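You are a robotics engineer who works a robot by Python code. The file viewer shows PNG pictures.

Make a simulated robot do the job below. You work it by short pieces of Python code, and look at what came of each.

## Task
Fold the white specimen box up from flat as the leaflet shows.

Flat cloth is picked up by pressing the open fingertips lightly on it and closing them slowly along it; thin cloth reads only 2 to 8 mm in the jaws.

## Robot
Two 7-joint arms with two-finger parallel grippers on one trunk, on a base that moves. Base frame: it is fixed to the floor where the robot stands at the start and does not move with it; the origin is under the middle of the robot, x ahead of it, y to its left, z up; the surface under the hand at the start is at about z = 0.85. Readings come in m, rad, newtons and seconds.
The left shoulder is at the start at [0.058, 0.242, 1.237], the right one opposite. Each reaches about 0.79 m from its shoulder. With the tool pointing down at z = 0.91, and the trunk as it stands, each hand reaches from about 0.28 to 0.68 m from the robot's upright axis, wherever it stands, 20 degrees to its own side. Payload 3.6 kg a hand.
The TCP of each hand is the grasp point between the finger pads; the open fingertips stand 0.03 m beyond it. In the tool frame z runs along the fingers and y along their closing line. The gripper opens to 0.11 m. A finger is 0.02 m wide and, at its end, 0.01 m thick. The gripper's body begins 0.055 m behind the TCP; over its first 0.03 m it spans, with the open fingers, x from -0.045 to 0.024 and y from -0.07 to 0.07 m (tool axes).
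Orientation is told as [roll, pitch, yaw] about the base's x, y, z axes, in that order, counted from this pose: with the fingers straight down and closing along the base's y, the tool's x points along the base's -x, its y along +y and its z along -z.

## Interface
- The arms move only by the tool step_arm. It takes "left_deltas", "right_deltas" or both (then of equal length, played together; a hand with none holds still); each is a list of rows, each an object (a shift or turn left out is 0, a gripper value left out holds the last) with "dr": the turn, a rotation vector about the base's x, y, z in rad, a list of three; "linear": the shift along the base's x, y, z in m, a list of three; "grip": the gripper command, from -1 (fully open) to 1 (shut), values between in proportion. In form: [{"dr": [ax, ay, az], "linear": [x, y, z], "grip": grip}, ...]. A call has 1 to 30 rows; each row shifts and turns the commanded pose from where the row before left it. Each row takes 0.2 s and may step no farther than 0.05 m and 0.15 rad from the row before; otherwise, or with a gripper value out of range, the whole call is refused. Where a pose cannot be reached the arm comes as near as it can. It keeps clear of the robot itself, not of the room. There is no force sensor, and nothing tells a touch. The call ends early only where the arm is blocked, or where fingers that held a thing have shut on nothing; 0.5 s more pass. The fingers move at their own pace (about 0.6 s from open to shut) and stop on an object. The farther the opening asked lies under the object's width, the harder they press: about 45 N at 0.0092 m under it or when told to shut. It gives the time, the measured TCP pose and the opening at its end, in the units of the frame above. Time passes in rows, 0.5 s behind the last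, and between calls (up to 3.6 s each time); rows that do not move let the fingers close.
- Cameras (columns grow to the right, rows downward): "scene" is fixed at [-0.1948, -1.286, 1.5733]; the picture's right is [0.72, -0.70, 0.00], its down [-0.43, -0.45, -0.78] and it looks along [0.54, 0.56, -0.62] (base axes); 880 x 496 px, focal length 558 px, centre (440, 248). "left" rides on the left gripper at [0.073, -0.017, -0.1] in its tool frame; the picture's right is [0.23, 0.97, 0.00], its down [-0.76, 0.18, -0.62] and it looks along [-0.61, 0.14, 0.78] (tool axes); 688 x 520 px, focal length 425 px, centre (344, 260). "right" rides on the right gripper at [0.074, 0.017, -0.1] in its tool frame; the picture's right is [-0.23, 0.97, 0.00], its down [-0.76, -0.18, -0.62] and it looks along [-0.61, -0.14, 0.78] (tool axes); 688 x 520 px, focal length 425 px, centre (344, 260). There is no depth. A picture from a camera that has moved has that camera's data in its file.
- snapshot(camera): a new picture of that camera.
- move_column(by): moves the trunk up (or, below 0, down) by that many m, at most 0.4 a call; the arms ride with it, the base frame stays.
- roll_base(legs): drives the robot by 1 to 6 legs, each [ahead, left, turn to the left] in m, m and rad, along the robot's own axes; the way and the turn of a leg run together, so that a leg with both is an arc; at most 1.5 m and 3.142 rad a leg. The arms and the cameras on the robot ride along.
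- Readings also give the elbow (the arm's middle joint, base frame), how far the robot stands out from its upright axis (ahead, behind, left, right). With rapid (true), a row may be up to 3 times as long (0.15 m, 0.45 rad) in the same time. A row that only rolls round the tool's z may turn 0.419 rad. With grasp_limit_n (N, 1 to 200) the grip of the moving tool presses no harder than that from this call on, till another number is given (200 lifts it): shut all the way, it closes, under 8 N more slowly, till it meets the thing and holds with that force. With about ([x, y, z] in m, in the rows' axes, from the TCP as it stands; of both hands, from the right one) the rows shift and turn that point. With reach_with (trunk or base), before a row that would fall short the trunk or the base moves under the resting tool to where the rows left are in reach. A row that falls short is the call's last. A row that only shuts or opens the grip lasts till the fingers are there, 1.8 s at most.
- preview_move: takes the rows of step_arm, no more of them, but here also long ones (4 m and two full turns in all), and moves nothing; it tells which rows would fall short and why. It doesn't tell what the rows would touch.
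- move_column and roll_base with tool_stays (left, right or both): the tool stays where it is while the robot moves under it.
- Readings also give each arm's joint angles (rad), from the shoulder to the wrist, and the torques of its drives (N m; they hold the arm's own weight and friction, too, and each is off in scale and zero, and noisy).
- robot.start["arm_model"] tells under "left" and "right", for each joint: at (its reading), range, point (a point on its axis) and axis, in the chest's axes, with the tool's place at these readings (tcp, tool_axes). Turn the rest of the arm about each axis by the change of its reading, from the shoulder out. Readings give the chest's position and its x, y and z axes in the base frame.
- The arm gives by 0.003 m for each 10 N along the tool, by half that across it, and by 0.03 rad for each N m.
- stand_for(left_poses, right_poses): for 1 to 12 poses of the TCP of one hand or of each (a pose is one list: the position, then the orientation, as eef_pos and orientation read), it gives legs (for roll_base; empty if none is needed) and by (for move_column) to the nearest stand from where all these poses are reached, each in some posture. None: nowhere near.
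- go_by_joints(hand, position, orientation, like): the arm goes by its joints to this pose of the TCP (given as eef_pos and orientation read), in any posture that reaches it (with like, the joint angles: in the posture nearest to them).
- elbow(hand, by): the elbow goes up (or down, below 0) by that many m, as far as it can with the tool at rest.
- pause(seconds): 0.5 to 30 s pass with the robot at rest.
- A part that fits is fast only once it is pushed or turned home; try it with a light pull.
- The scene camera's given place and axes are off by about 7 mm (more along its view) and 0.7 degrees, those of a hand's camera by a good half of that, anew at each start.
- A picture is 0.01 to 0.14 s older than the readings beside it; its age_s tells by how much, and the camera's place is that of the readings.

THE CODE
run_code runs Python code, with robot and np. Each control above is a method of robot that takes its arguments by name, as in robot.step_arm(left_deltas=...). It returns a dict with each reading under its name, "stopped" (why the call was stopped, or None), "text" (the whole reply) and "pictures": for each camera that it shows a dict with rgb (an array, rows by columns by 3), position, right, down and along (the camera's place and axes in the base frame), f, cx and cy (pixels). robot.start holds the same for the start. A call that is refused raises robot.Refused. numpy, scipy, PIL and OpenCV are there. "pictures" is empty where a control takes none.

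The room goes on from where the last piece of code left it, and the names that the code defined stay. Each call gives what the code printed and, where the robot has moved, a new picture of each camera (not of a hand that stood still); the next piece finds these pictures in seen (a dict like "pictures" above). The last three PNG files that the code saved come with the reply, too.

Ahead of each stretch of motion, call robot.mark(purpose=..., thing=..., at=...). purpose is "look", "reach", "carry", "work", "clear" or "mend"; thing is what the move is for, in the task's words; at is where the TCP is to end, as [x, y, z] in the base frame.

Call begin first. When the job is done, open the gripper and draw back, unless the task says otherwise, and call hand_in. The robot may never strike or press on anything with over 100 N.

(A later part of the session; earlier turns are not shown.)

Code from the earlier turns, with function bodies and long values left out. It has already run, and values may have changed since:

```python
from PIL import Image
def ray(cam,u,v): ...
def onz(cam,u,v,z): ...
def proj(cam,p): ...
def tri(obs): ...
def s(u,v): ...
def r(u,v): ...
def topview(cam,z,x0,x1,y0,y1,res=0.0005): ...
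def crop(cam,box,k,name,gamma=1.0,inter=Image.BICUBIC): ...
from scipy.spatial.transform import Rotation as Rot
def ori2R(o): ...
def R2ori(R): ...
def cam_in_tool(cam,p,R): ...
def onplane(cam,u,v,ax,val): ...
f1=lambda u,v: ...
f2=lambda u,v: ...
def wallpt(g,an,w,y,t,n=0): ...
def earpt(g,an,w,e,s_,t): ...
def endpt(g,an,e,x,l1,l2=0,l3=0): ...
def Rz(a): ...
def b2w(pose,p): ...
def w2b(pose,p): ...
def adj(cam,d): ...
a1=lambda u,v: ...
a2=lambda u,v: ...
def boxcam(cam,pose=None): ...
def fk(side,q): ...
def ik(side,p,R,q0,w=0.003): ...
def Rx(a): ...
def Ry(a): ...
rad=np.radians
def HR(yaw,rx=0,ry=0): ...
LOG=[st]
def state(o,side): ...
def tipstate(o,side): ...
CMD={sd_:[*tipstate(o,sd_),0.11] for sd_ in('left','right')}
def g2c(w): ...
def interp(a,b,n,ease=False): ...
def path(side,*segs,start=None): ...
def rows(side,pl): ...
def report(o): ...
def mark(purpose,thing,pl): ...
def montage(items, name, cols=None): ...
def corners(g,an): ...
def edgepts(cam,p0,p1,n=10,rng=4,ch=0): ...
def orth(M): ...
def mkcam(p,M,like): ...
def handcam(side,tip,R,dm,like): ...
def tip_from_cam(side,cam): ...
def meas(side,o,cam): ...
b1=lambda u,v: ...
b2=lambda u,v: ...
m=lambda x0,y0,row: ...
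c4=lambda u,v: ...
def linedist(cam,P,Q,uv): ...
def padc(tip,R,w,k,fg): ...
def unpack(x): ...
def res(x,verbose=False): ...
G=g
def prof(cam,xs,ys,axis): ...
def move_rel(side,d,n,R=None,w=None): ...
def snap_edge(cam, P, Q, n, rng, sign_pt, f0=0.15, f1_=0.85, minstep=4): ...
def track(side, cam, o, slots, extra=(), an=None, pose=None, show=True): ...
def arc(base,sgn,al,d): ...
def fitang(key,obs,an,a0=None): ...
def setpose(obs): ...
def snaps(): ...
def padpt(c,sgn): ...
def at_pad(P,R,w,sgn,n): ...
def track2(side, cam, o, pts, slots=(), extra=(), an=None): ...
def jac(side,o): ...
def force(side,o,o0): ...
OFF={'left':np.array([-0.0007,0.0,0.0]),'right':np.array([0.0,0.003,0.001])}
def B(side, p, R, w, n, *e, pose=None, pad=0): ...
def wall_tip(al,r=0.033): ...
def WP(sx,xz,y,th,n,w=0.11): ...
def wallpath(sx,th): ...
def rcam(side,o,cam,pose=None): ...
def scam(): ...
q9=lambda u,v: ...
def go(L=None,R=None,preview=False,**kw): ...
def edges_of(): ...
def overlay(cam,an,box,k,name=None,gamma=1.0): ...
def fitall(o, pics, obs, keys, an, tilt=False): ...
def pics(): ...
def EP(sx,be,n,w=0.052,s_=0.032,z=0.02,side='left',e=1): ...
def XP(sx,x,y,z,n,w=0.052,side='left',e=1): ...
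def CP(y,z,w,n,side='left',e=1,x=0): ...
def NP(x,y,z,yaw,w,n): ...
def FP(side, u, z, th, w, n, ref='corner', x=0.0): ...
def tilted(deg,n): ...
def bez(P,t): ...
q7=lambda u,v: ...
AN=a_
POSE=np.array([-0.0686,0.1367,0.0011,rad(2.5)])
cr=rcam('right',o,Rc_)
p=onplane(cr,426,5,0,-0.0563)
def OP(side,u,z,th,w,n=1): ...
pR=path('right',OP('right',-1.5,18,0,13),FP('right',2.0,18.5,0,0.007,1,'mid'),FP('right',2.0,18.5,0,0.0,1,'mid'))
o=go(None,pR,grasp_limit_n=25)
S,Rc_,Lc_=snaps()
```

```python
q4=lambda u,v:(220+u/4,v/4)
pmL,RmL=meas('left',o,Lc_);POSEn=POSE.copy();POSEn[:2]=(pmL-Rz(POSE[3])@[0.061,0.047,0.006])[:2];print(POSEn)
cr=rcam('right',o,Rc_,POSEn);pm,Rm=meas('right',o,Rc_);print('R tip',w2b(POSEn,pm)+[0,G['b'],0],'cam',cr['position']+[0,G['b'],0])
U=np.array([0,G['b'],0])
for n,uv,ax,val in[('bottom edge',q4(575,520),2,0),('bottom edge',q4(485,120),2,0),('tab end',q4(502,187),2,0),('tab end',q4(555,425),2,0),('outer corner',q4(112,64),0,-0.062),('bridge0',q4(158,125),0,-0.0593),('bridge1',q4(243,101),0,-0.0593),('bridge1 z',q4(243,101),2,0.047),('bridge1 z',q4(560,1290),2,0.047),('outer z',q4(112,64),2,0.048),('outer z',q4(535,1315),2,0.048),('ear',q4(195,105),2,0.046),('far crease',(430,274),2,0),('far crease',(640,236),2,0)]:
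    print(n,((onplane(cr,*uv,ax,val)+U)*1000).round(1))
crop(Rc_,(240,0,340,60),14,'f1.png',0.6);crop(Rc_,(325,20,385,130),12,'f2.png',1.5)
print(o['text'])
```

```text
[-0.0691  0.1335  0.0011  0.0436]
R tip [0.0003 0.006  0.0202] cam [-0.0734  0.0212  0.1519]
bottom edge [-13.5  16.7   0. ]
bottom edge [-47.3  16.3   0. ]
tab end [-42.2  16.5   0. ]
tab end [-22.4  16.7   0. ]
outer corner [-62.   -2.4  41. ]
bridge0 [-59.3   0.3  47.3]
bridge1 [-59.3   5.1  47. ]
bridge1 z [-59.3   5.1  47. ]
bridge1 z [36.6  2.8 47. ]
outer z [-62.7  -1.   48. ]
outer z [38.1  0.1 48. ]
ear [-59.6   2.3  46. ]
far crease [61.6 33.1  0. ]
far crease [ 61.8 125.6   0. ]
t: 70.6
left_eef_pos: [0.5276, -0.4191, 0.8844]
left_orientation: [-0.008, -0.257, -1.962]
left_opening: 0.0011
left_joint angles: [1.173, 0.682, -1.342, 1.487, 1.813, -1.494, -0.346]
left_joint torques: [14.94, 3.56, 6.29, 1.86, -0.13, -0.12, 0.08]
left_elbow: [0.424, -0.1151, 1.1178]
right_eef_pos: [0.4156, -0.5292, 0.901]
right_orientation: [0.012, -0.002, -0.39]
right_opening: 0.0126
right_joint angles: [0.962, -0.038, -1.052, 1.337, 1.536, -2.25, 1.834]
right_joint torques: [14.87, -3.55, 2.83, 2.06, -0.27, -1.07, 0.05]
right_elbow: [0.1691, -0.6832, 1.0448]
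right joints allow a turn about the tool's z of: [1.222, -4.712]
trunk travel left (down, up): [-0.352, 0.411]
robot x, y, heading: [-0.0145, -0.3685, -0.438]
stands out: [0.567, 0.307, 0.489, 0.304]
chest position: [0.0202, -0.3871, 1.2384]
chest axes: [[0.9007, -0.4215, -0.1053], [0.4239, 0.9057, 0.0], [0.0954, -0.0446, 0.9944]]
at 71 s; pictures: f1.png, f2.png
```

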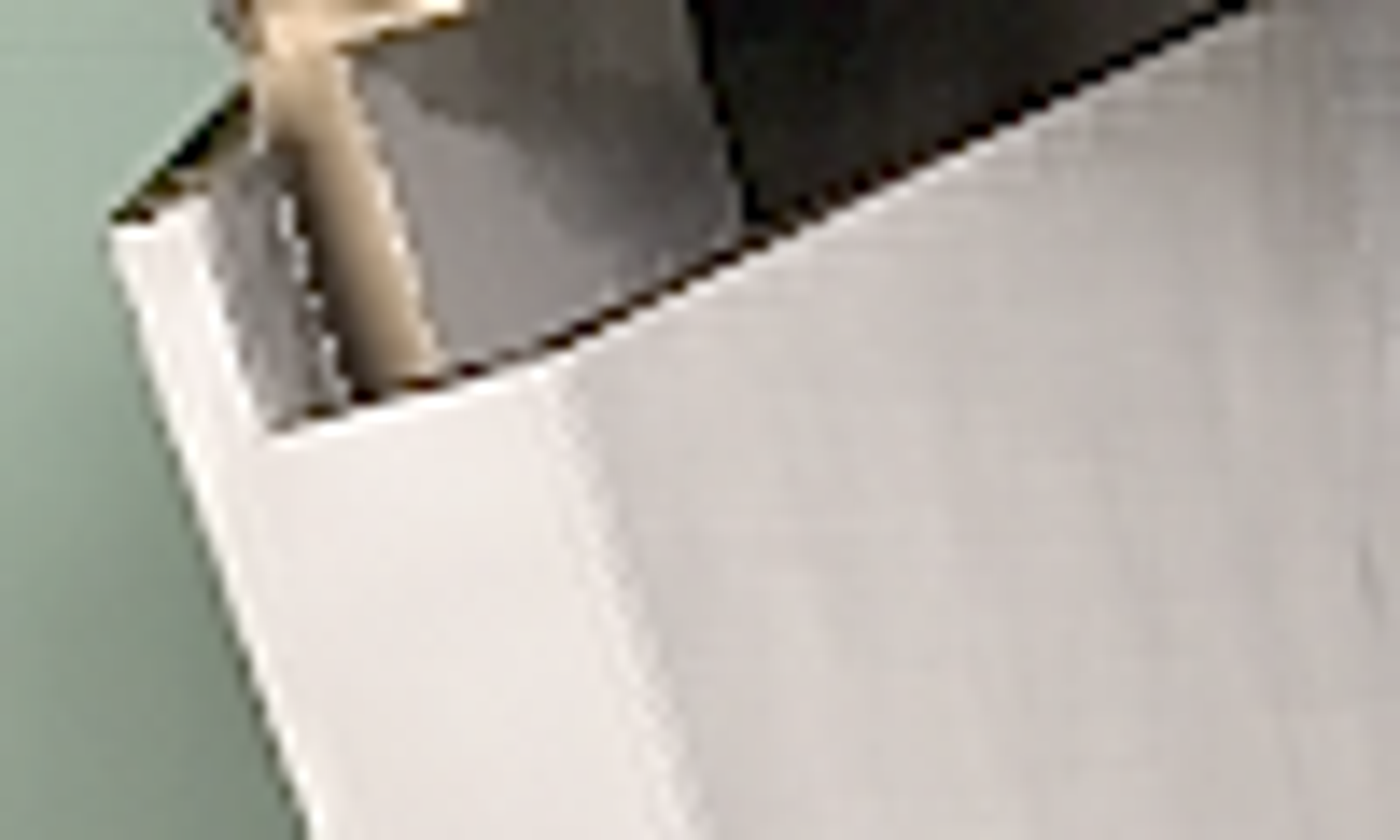

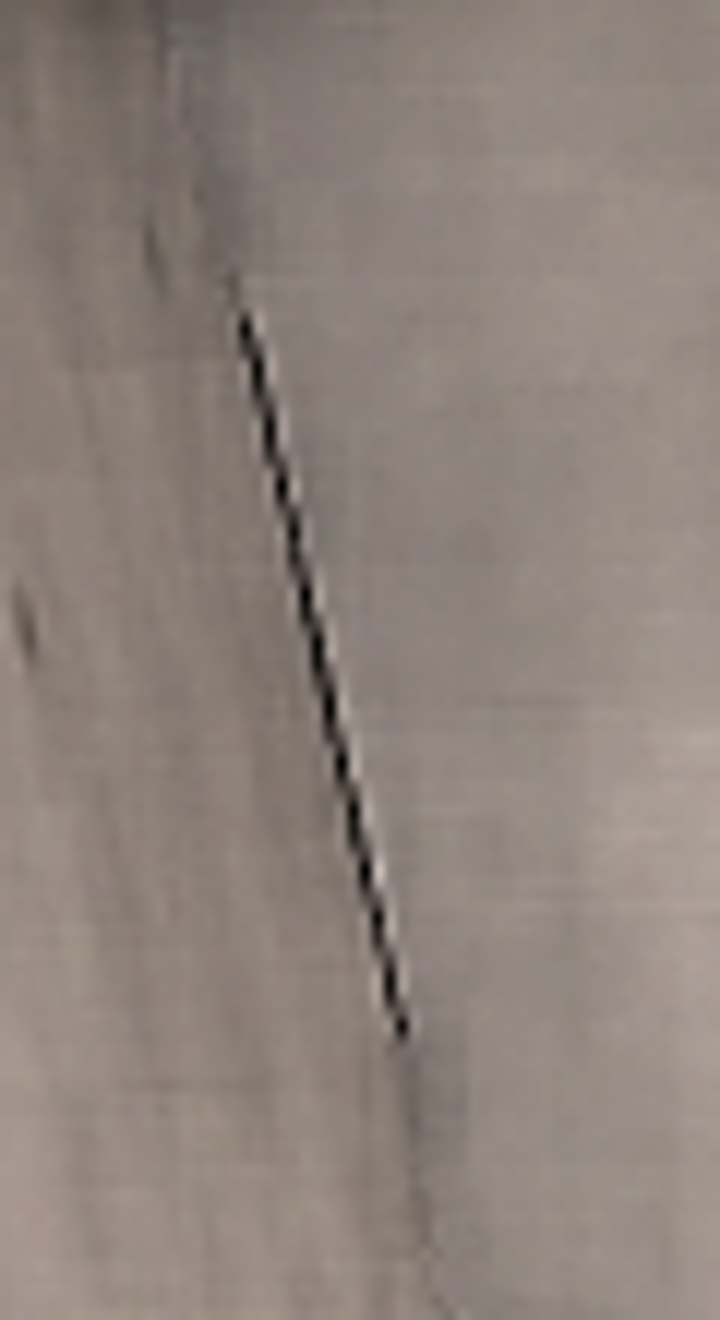

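```python
pR=path('right',FP('right',2.5,20.5,7,0.0,3,'mid'),(None,None,None,2))
CMD['right'][2]=0.001
o=go(None,pR);S,Rc_,Lc_=snaps();print(force('right',o,LOG[-4]));crop(Rc_,(220,0,460,340),4,'f1.png',1.2)
```

```text
t 71.7 stopped None
left tip [-10.4 184.1   6.2] err [-2.4  1.3 -1.1] roterr deg [0.83 0.37 0.18] open 0.0011 q [ 1.18  0.68 -1.35  1.49  1.81 -1.5  -0.34] tq [13.75, 3.74, 5.93, 1.4, -0.11, 0.05, 0.02]
right tip [-63.9  43.   20.4] err [-0.   1.3 -0.6] roterr deg [-1.31 -0.4  -0.01] open 0.0078 q [ 0.92  0.   -0.99  1.4   1.51 -2.2   1.77] tq [15.55, -4.37, 4.63, 3.74, 0.29, 0.43, 0.02]
[-0.7 -0.9 -1.7]
at 72 s; pictures: scene, right, f1.png
```

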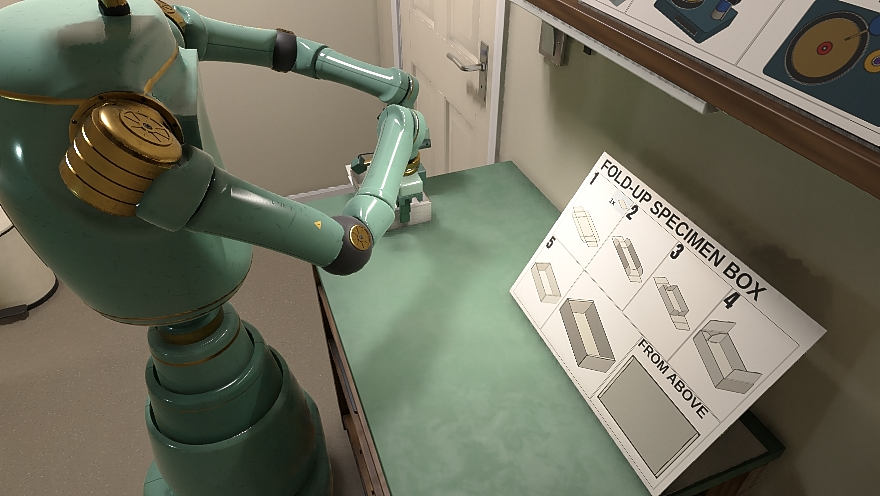

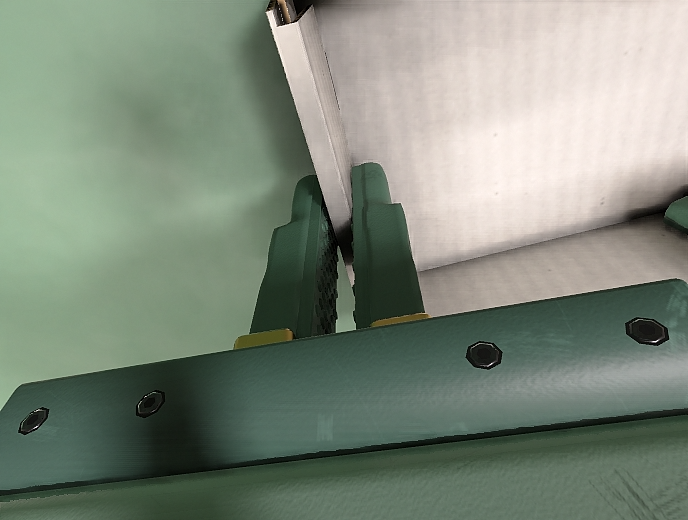

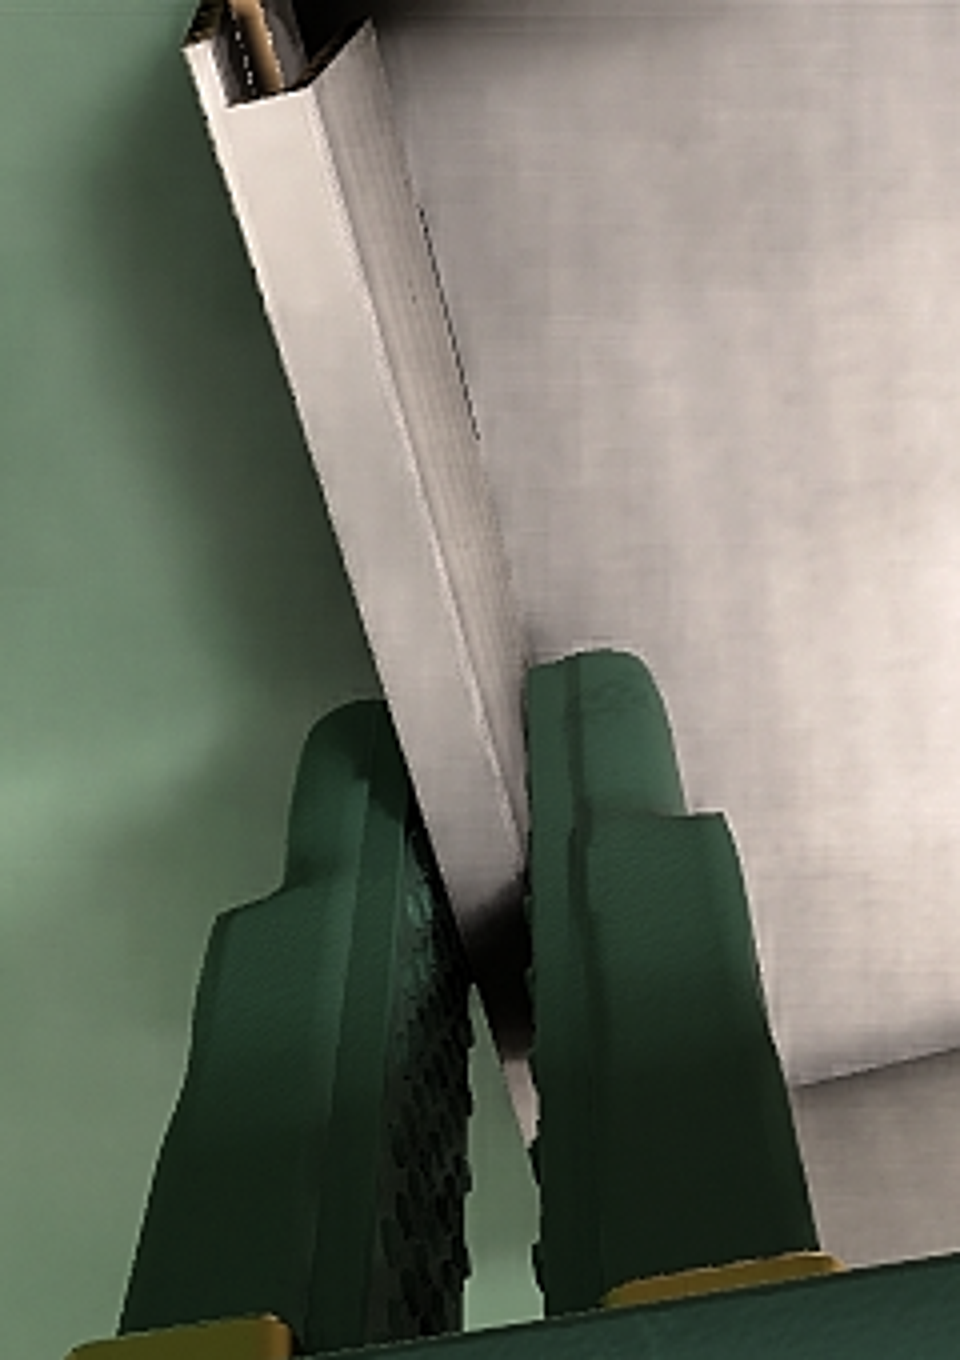

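```python
def endstate(pts):
    pmL,RmL=meas('left',o,Lc_);POSEn=POSE.copy();POSEn[:2]=(pmL-Rz(POSE[3])@[0.061,0.047,0.006])[:2];print(POSEn)
    cr=rcam('right',o,Rc_,POSEn);pm,Rm=meas('right',o,Rc_);print('R tip',w2b(POSEn,pm)+U)
    for n,uv,ax,val in pts: print(n,((onplane(cr,*uv,ax,val)+U)*1000).round(1))
endstate([('tab end',q4(422,210),2,0),('tab end',q4(478,440),2,0),('tip corner',q4(372,20),0,-0.0563),('bridge0',q4(230,106),0,-0.0593),('bridge1',q4(314,86),0,-0.0593),('outer',q4(184,46),2,0.048)])
pR=path('right',FP('right',1.8,20,0,0.0,3,'mid'),(None,None,None,1))
CMD['right'][2]=0.001
o=go(None,pR);S,Rc_,Lc_=snaps();print(force('right',o,LOG[-5]));crop(Rc_,(220,0,460,340),4,'f1.png',1.2)
```

```text
[-0.0685  0.1351  0.0011  0.0436]
R tip [0.0006 0.0031 0.0195]
tab end [-41.8   8.7   0. ]
tab end [-22.5   8.7   0. ]
tip corner [-56.3   8.3   5.2]
bridge0 [-59.3  -0.5  47.8]
bridge1 [-59.3   4.1  49.2]
outer [-62.6  -2.   48. ]
t 72.6 stopped None
left tip [-10.5 185.1   8. ] err [-2.6  2.3  0.7] roterr deg [-0.03  0.39  0.05] open 0.0011 q [ 1.17  0.69 -1.34  1.49  1.82 -1.49 -0.35] tq [13.8, 3.93, 6.16, 2.05, -0.22, -0.04, 0.08]
right tip [-64.   41.5  20.8] err [-0.1  0.5  0.3] roterr deg [ 0.13 -0.4  -0.01] open 0.006 q [ 0.96 -0.04 -1.04  1.35  1.54 -2.28  1.86] tq [16.79, -5.55, 3.65, 3.28, -0.01, -0.42, 0.01]
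[ 0.1  2.1 -3.3]
at 73 s; pictures: scene, right, f1.png
```

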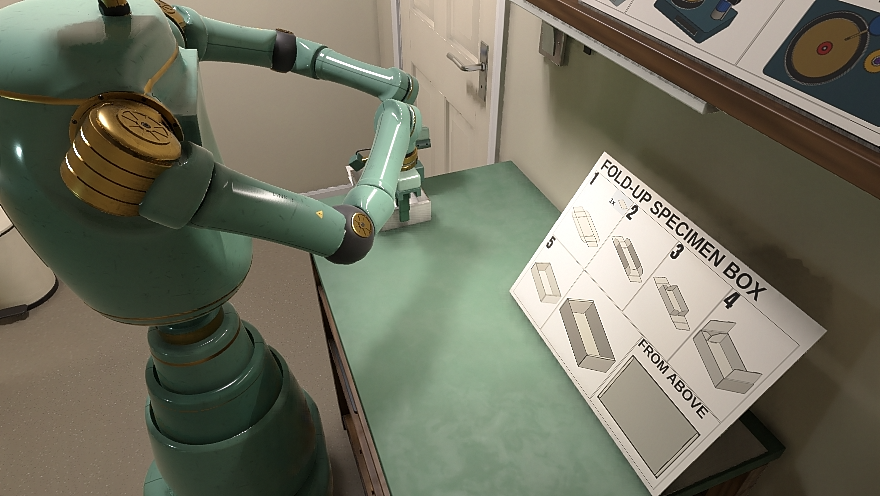

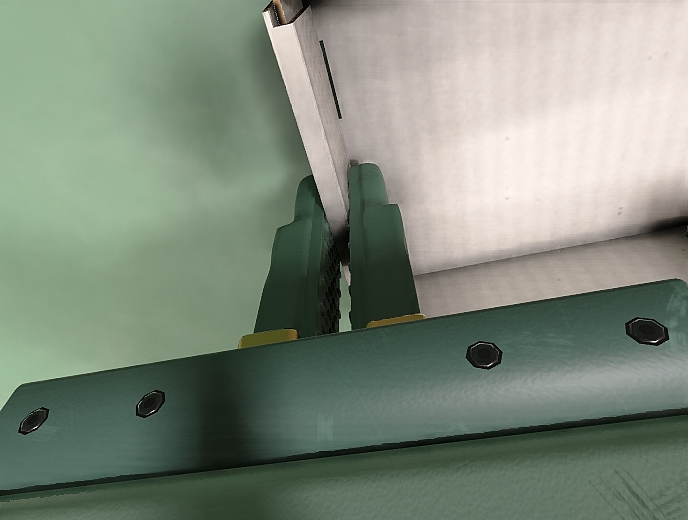

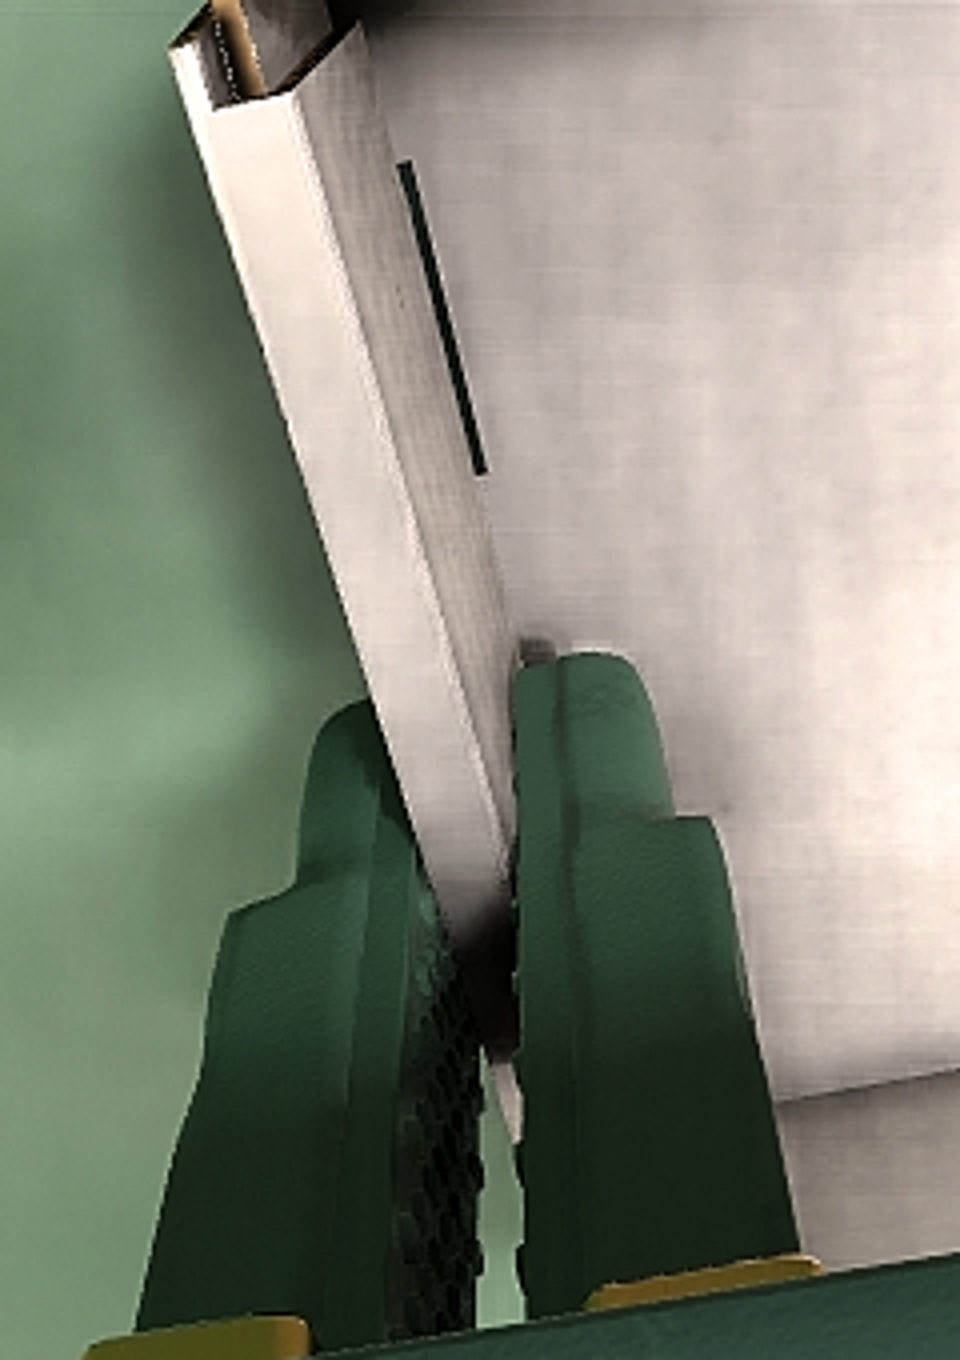

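```python
endstate([('slot end',q4(411,160),2,0),('slot end',q4(487,473),2,0),('wall foot',q4(398,165),2,0),('wall foot',q4(475,476),2,0),('tip corner',q4(360,20),0,-0.0563),('bridge0',q4(213,112),0,-0.0593),('bridge1',q4(295,92),0,-0.0593),('outer',q4(170,50),2,0.048)])
crop(Rc_,(255,0,355,125),11,'f1.png',0.7);crop(S,(370,180,445,240),14,'f3.png',1.3)
print(o['text'])
```

```text
[-0.0692  0.1357  0.0011  0.0436]
R tip [0.0007 0.0019 0.0203]
slot end [-45.4   5.6   0. ]
slot end [-19.2   5.6   0. ]
wall foot [-45.3   4.5   0. ]
wall foot [-19.2   4.5   0. ]
tip corner [-56.3   4.7   4.6]
bridge0 [-59.3   0.2  49.6]
bridge1 [-59.3   4.8  50.4]
outer [-62.4  -1.4  48. ]
t: 72.6
left_eef_pos: [0.5283, -0.4169, 0.8866]
left_orientation: [-0.007, -0.262, -1.963]
left_opening: 0.0011
left_joint angles: [1.173, 0.686, -1.339, 1.489, 1.819, -1.494, -0.353]
left_joint torques: [13.8, 3.93, 6.16, 2.05, -0.22, -0.04, 0.08]
left_elbow: [0.4252, -0.1171, 1.1166]
right_eef_pos: [0.4155, -0.5313, 0.9004]
right_orientation: [0.002, -0.007, -0.395]
right_opening: 0.006
right_joint angles: [0.958, -0.04, -1.044, 1.346, 1.539, -2.281, 1.855]
right_joint torques: [16.79, -5.55, 3.65, 3.28, -0.01, -0.42, 0.01]
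right_elbow: [0.1744, -0.6794, 1.0406]
right joints allow a turn about the tool's z of: [1.222, -4.712]
trunk travel left (down, up): [-0.352, 0.411]
robot x, y, heading: [-0.0145, -0.3685, -0.438]
stands out: [0.567, 0.307, 0.49, 0.304]
chest position: [0.0207, -0.3869, 1.2379]
chest axes: [[0.9006, -0.4215, -0.1058], [0.4238, 0.9057, -0.0003], [0.096, -0.0446, 0.9944]]
at 73 s; pictures: f1.png, f3.png
```

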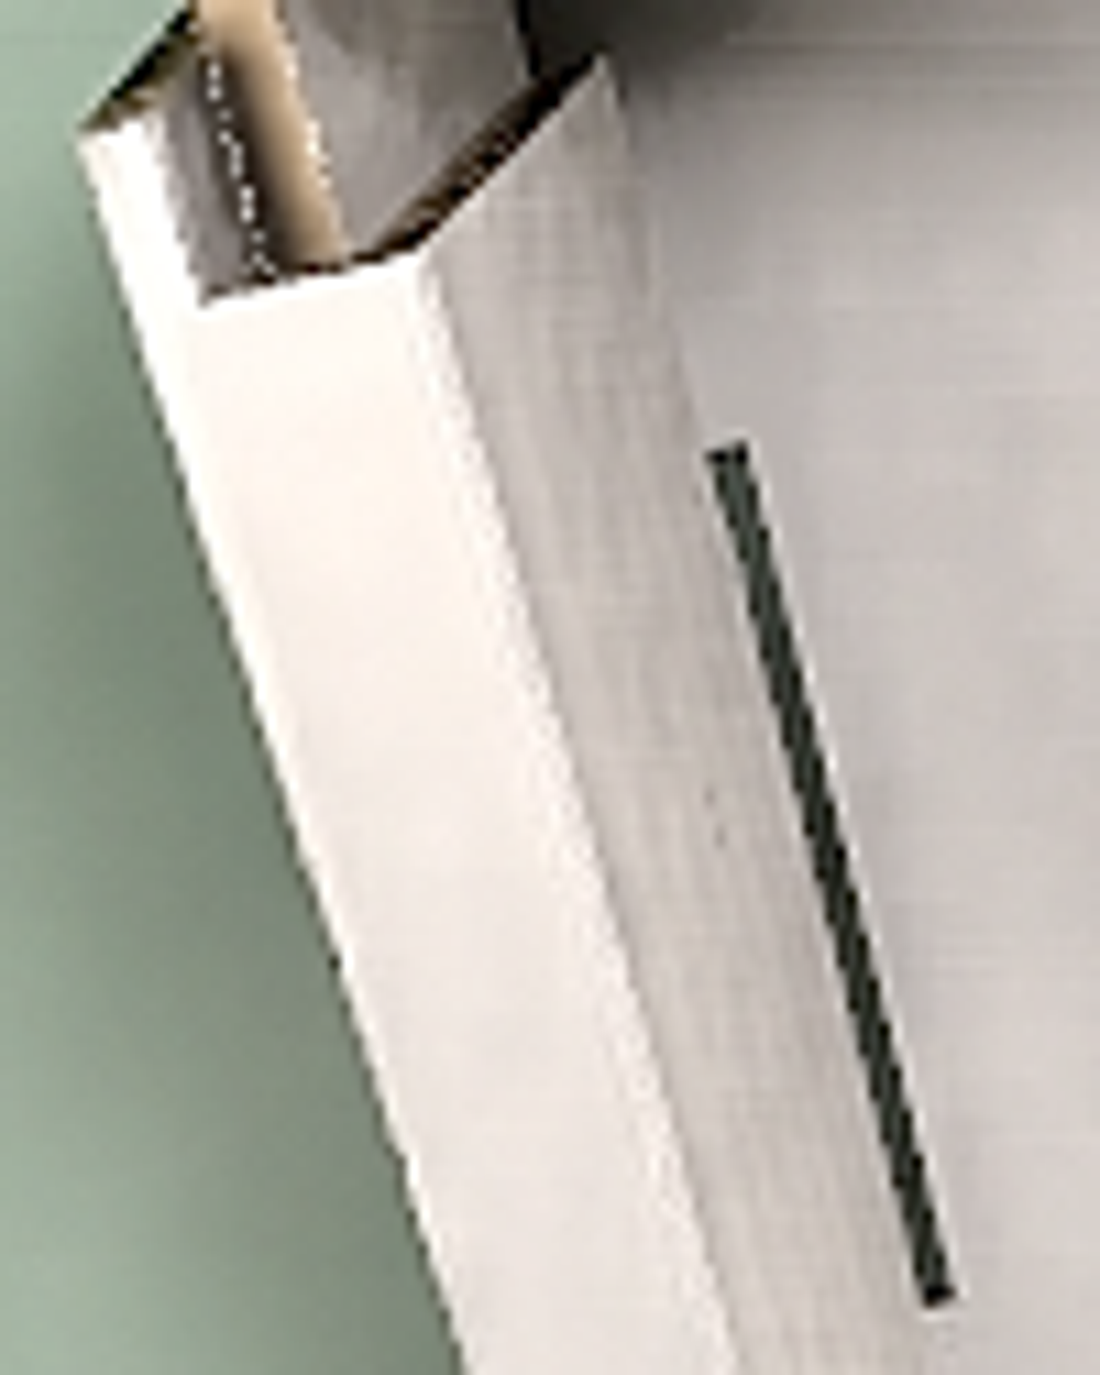

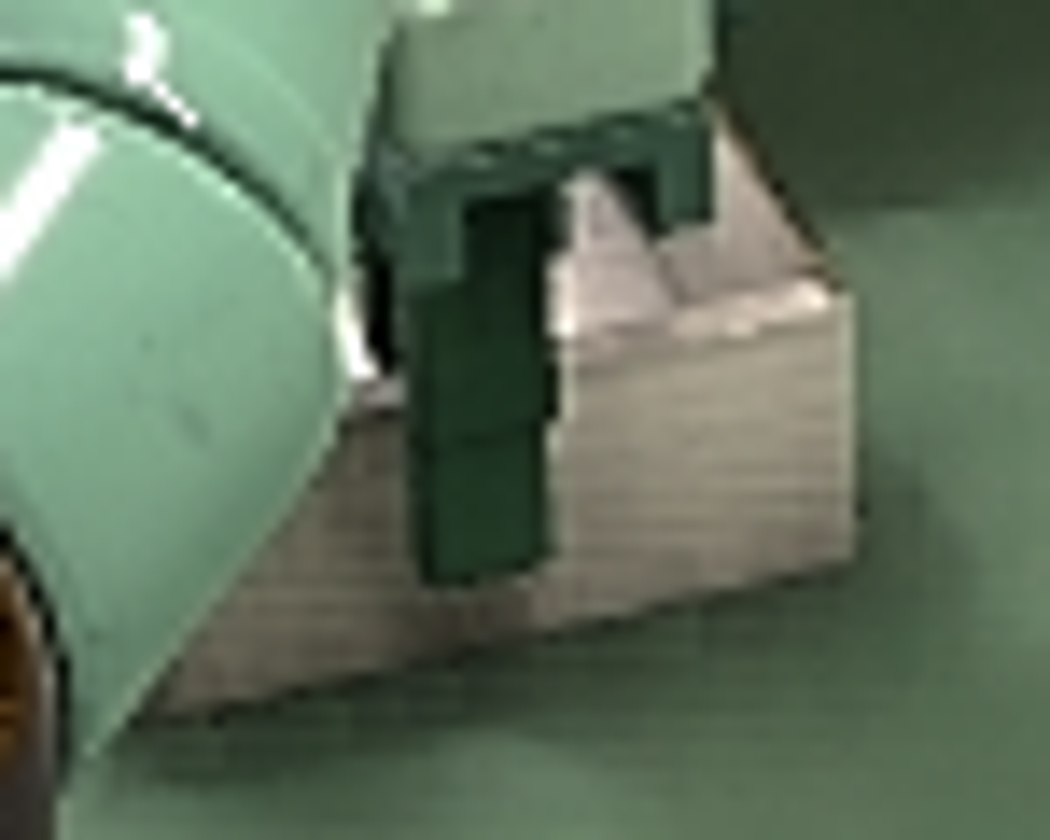

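```python
POSE=np.array([-0.069,0.1352,0.0011,rad(2.5)]);GOAL=np.array([-0.012,0.042,0.0011,rad(2.5)])
l0=CMD['left'][0].copy();r0=CMD['right'][0].copy();Rl0=CMD['left'][1]
pL=path('left',(None,None,0.024,1),(l0+[0.003,0,0.025],None,None,1),(l0+[0.003,0.003,0.058],None,None,1))
POSE=GOAL.copy();goal=FP('left',-108,-8,45,0.0,1);rv=Rot.from_matrix(goal[1]@Rl0.T).as_rotvec()
ctrl=[pL[-1][0],pL[-1][0]+[0,0.03,0.015],goal[0]+[0,0.012,0.085],goal[0]]
pL+=[[bez(ctrl,i/14),Rot.from_rotvec(rv*i/14).as_matrix()@Rl0,max(0,0.024-0.008*i)] for i in range(1,15)]
pR=path('right',(r0+[0,0,-0.0008],None,None,3),(r0+[0.057,-0.0932,-0.0008],None,None,8,1))
print(np.array([p[0] for p in pL]).round(3))
mark('carry','white specimen box',pR)
o=go(pL,pR);S,Rc_,Lc_=snaps();crop(S,(365,150,505,290),7,'f3.png',1.5)
```

```text
[[-0.008  0.183  0.007]
 [-0.005  0.183  0.032]
 [-0.005  0.186  0.065]
 [-0.005  0.192  0.068]
 [-0.006  0.199  0.07 ]
 [-0.007  0.207  0.071]
 [-0.008  0.214  0.071]
 [-0.009  0.221  0.07 ]
 [-0.011  0.227  0.068]
 [-0.012  0.234  0.064]
 [-0.014  0.239  0.059]
 [-0.015  0.244  0.052]
 [-0.016  0.248  0.043]
 [-0.017  0.25   0.032]
 [-0.018  0.252  0.019]
 [-0.019  0.252  0.005]
 [-0.019  0.25  -0.012]]
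t 76.7 stopped None
left tip [-22.5 253.4 -12.5] err [-3.4  3.3 -0.2] roterr deg [-0.13  0.74  0.17] open 0.0 q [ 1.    0.88 -1.29  1.22  2.46 -1.24  0.33] tq [12.16, 5.35, 5.86, 2.06, 0.63, 0.28, 0.11]
right tip [ -7.9 -50.2  19.4] err [-1.   2.  -0.3] roterr deg [ 0.12 -0.22 -0.01] open 0.0059 q [ 0.98  0.13 -0.94  1.3   1.54 -2.22  1.6 ] tq [17.05, -2.96, 3.87, 3.19, -0.05, 0.05, -0.05]
at 77 s; pictures: scene, right, left, f3.png
```

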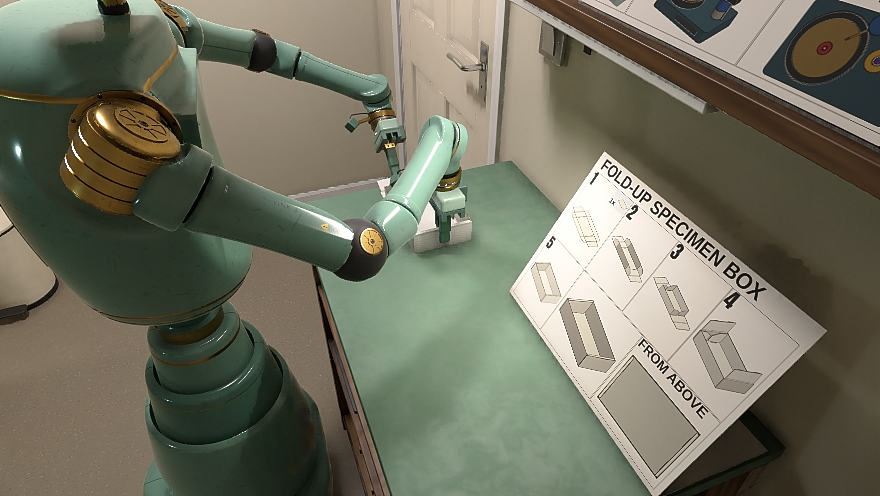

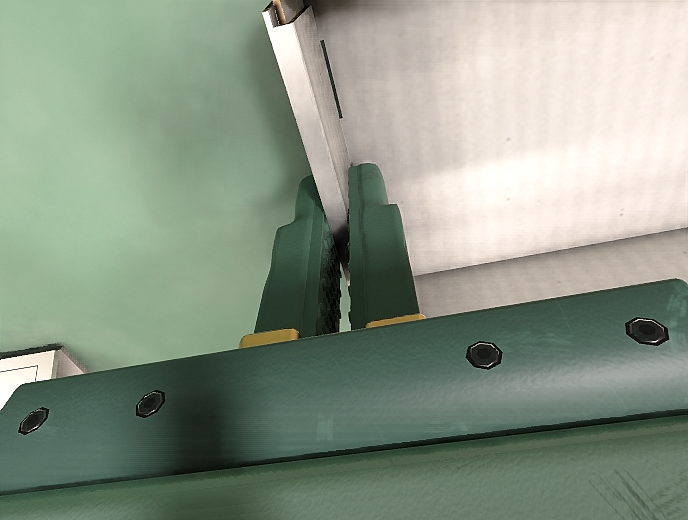

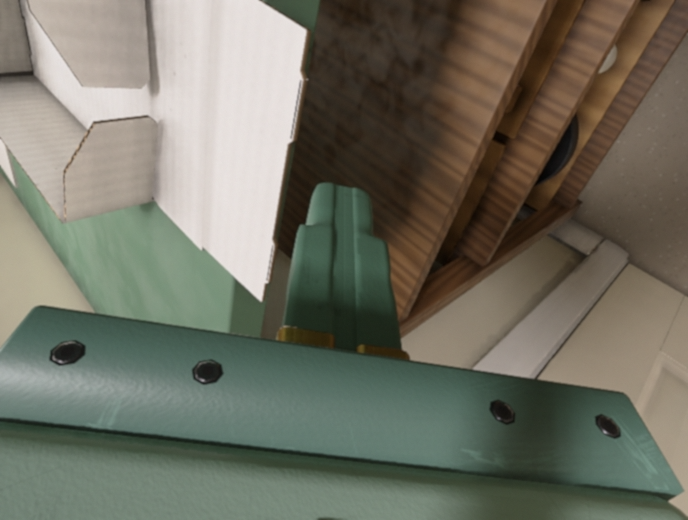

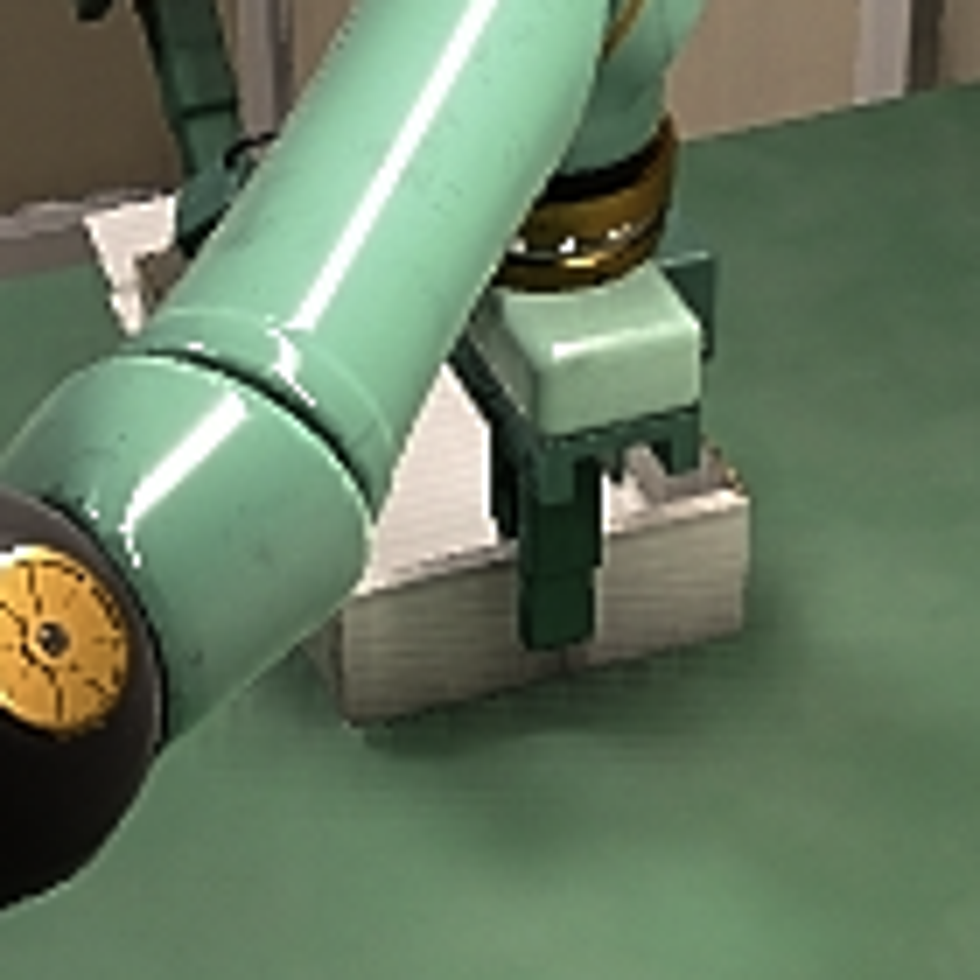

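```python
q7=lambda u,v:(365+u/7,150+v/7)
a_=dict(AN,oA=rad(90),bA=rad(90),iA=rad(90),eNA=rad(90),eFA=rad(90))
a_,P_,cs=fitall(o,pics(),{'left':[('tipNB',(306,30)),('tipFB',(262,301)),('ocFB',(201,250)),('e3FB',(149,116)),('e2FB',(94,121)),('e1FB',(65,170)),('wcFB',(63,221)),('e2NB',(82,86)),('e3NB',(142,88))],
 'right':[('s10NA',q4(411,160)),('s00NA',q4(487,473))],'scene':[('tipNB',q7(83,215)),('rootNA',q7(348,724)),('rootFA',q7(742,626))]},['wN','wF','eNB','eFB','oB'],a_,tilt=True)
overlay(cs['left'],a_,(0,0,400,340),3,'f1.png');print('table edge',onplane(cs['left'],233,300,2,-0.0015))
```

```text
fit {'wN': 84.3, 'wF': 88.5, 'eNB': 73.7, 'eFB': 76.4, 'oB': 0.6} pose [-11.7  42.    1. ] [ 2.39 -0.11  0.29] res [ 0.2 -0.3 -0.5  0.7  1.2 -0.5  0.1 -1.   1.  -0.  -1.   0.9 -0.5  0.2  0.3 -0.2 -0.4  0.7 -0.1  0.4 -0.3 -0.2  0.5  0.1 -0.1 -0.3 -0.9  0.7]
tips in box {'left': array([ -0.6, 211.6, -13. ]), 'right': array([  0.8, -93.3,  19.4])}
table edge [ 0.0769  0.1703 -0.0015]
at 77 s; pictures: f1.png
```

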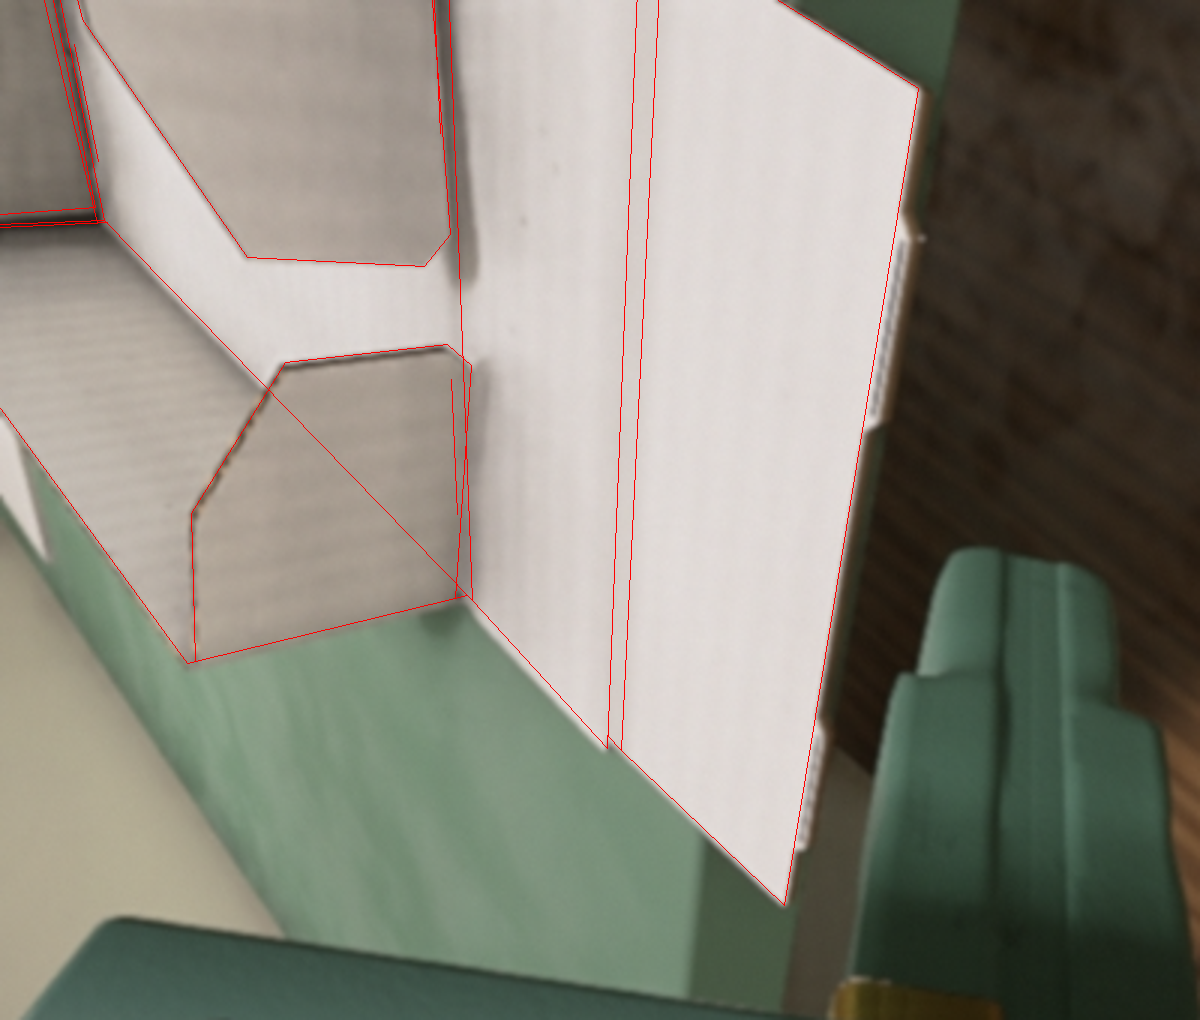

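```python
AN=a_;POSE=np.array([-0.0117,0.042,0.0011,rad(2.42)]);OFF['left']=np.array([-0.0026,0.0024,-0.0002])
pL=path('left',FP('left',-87,-9,45,0,2),*[FP('left',u,z,th,0,1) for u,z,th in[(-86,2,45),(-84,14,45),(-79,26,45),(-72,38,45),(-60,48,44),(-45,53,42),(-30,55,39),(-16,56,37)]])
pR=move_rel('right',[0,0,-0.0035],2)
mark('work','white specimen box: left end wall',pL)
o=go(pL,pR);S,Rc_,Lc_=snaps();print(force('right',o,LOG[-2]))
```

```text
t 79.1 stopped None
left tip [-16.7 161.   51.5] err [-2.6  3.3 -0.9] roterr deg [-0.14  0.28  0.25] open 0.0 q [ 1.27  0.83 -1.48  1.54  2.17 -1.12  0.84] tq [13.34, 2.78, 6.77, 2.08, 0.58, 0.42, 0.05]
right tip [ -6.8 -52.2  19.3] err [ 0.1 -0.   3.1] roterr deg [-0.04 -0.29 -0.01] open 0.0059 q [ 0.99  0.13 -0.94  1.31  1.55 -2.22  1.6 ] tq [13.56, -3.68, 2.6, 2.67, 0.41, 0.75, -0.09]
[-0.1 -3.4  7. ]
at 79 s; pictures: scene, left
```

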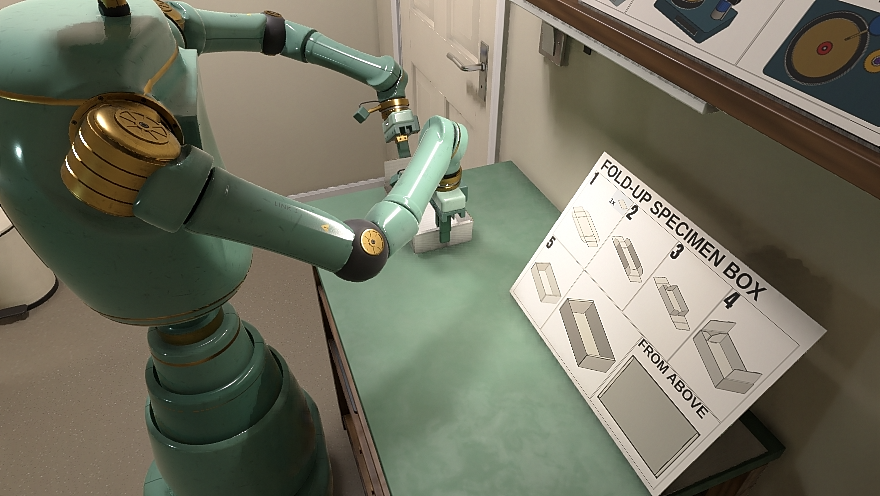

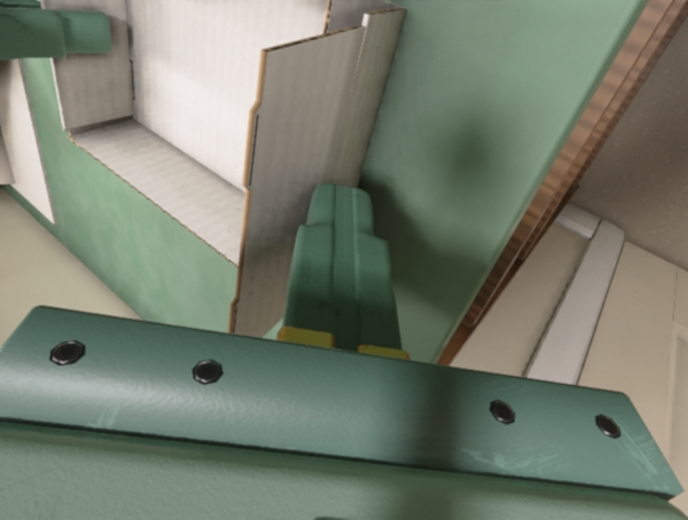

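```python
pL=path('left',OP('left',-12,51,36,0),OP('left',-6,47,36,13),OP('left',-2.5,43,35,24),OP('left',-2,42,28,27),OP('left',-2,41,21,29),OP('left',-2,38,14,31),OP('left',-2,29,7,33),OP('left',-2,21,2,31))
mark('work','white specimen box: left inner wall',pL)
o=go(pL);S,Rc_,Lc_=snaps();print(force('left',o,LOG[-2]))
```

```text
t 81.3 stopped stopped in row 8 (left hand): the arm was blocked; the commanded pose is now the measured one
left tip [-10.6 123.8  47. ] err [ 2.   2.  24.2] roterr deg [-1.76 -0.42  0.35] open 0.0304 q [ 1.56  0.48 -1.79  1.51  1.93 -1.47  1.52] tq [12.64, -0.29, 4.82, 0.95, 0.26, 0.25, 0.11]
right tip [ -3.9 -52.5  20.8] err [ 3.  -0.3  4.6] roterr deg [-0.16 -0.29 -0.24] open 0.0059 q [ 0.99  0.13 -0.94  1.3   1.54 -2.22  1.6 ] tq [15.48, -3.42, 3.25, 2.82, 0.23, 0.06, -0.07]
t: 81.3
left_eef_pos: [0.4996, -0.4776, 0.9266]
left_orientation: [-0.066, -0.006, -0.39]
left_opening: 0.0304
left_joint angles: [1.564, 0.475, -1.787, 1.51, 1.932, -1.47, 1.525]
left_joint torques: [12.64, -0.29, 4.82, 0.95, 0.26, 0.25, 0.11]
left_elbow: [0.4538, -0.1939, 1.1974]
right_eef_pos: [0.4301, -0.6418, 0.9004]
right_orientation: [-0.003, -0.005, -0.399]
right_opening: 0.0059
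right_joint angles: [0.993, 0.129, -0.941, 1.297, 1.545, -2.222, 1.604]
right_joint torques: [15.48, -3.42, 3.25, 2.82, 0.23, 0.06, -0.07]
right_elbow: [0.1573, -0.7386, 1.0521]
left joints allow a turn about the tool's z of: [4.538, -1.745]
trunk travel left (down, up): [-0.352, 0.411]
robot x, y, heading: [-0.0145, -0.3686, -0.438]
stands out: [0.568, 0.307, 0.43, 0.334]
chest position: [0.0214, -0.3863, 1.2358]
chest axes: [[0.9003, -0.422, -0.1062], [0.4244, 0.9055, -0.0002], [0.0963, -0.0449, 0.9943]]
stopped in row 8 (left hand): the arm was blocked; the commanded pose is now the measured one
[-2.2  0.7  6. ]
at 81 s; pictures: scene, left
```

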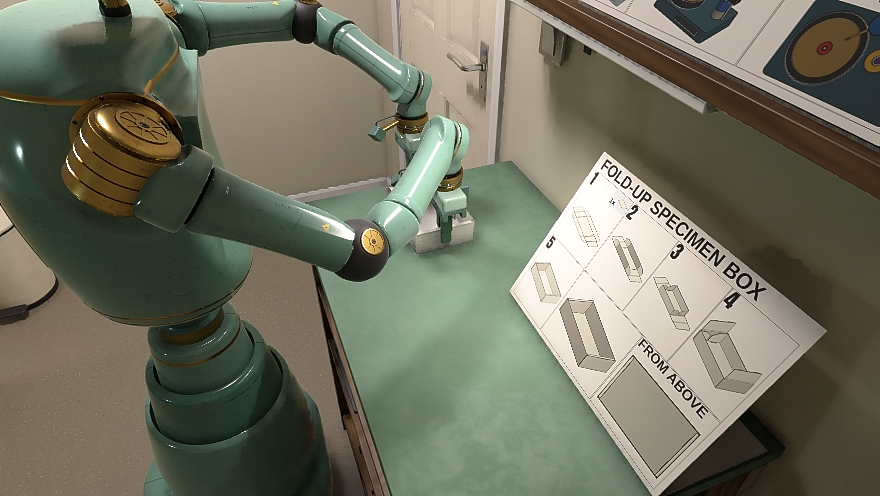

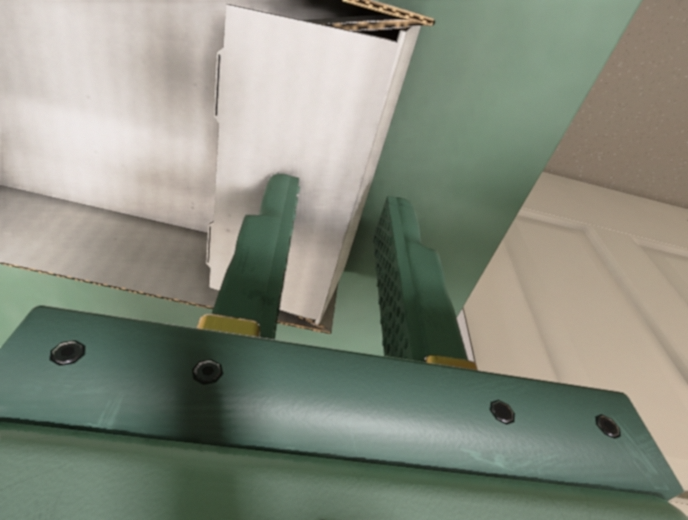

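```python
crop(Lc_,(200,0,460,110),6,'f1.png',0.9);crop(Lc_,(190,230,400,350),7,'f2.png',0.8);Image.fromarray(Rc_['rgb']).save('f3.png')
print(meas('left',o,Lc_),meas('right',o,Rc_))
```

```text
(array([-0.011 ,  0.1231,  0.0472]), array([[-0.9988, -0.0485,  0.009 ],
       [-0.049 ,  0.9967, -0.0644],
       [-0.0059, -0.0647, -0.9979]])) (array([-0.0043, -0.0525,  0.0199]), array([[-0.9992, -0.0398,  0.0051],
       [-0.0398,  0.9992, -0.0029],
       [-0.005 , -0.0031, -1.    ]]))
at 81 s; pictures: f1.png, f2.png, f3.png
```

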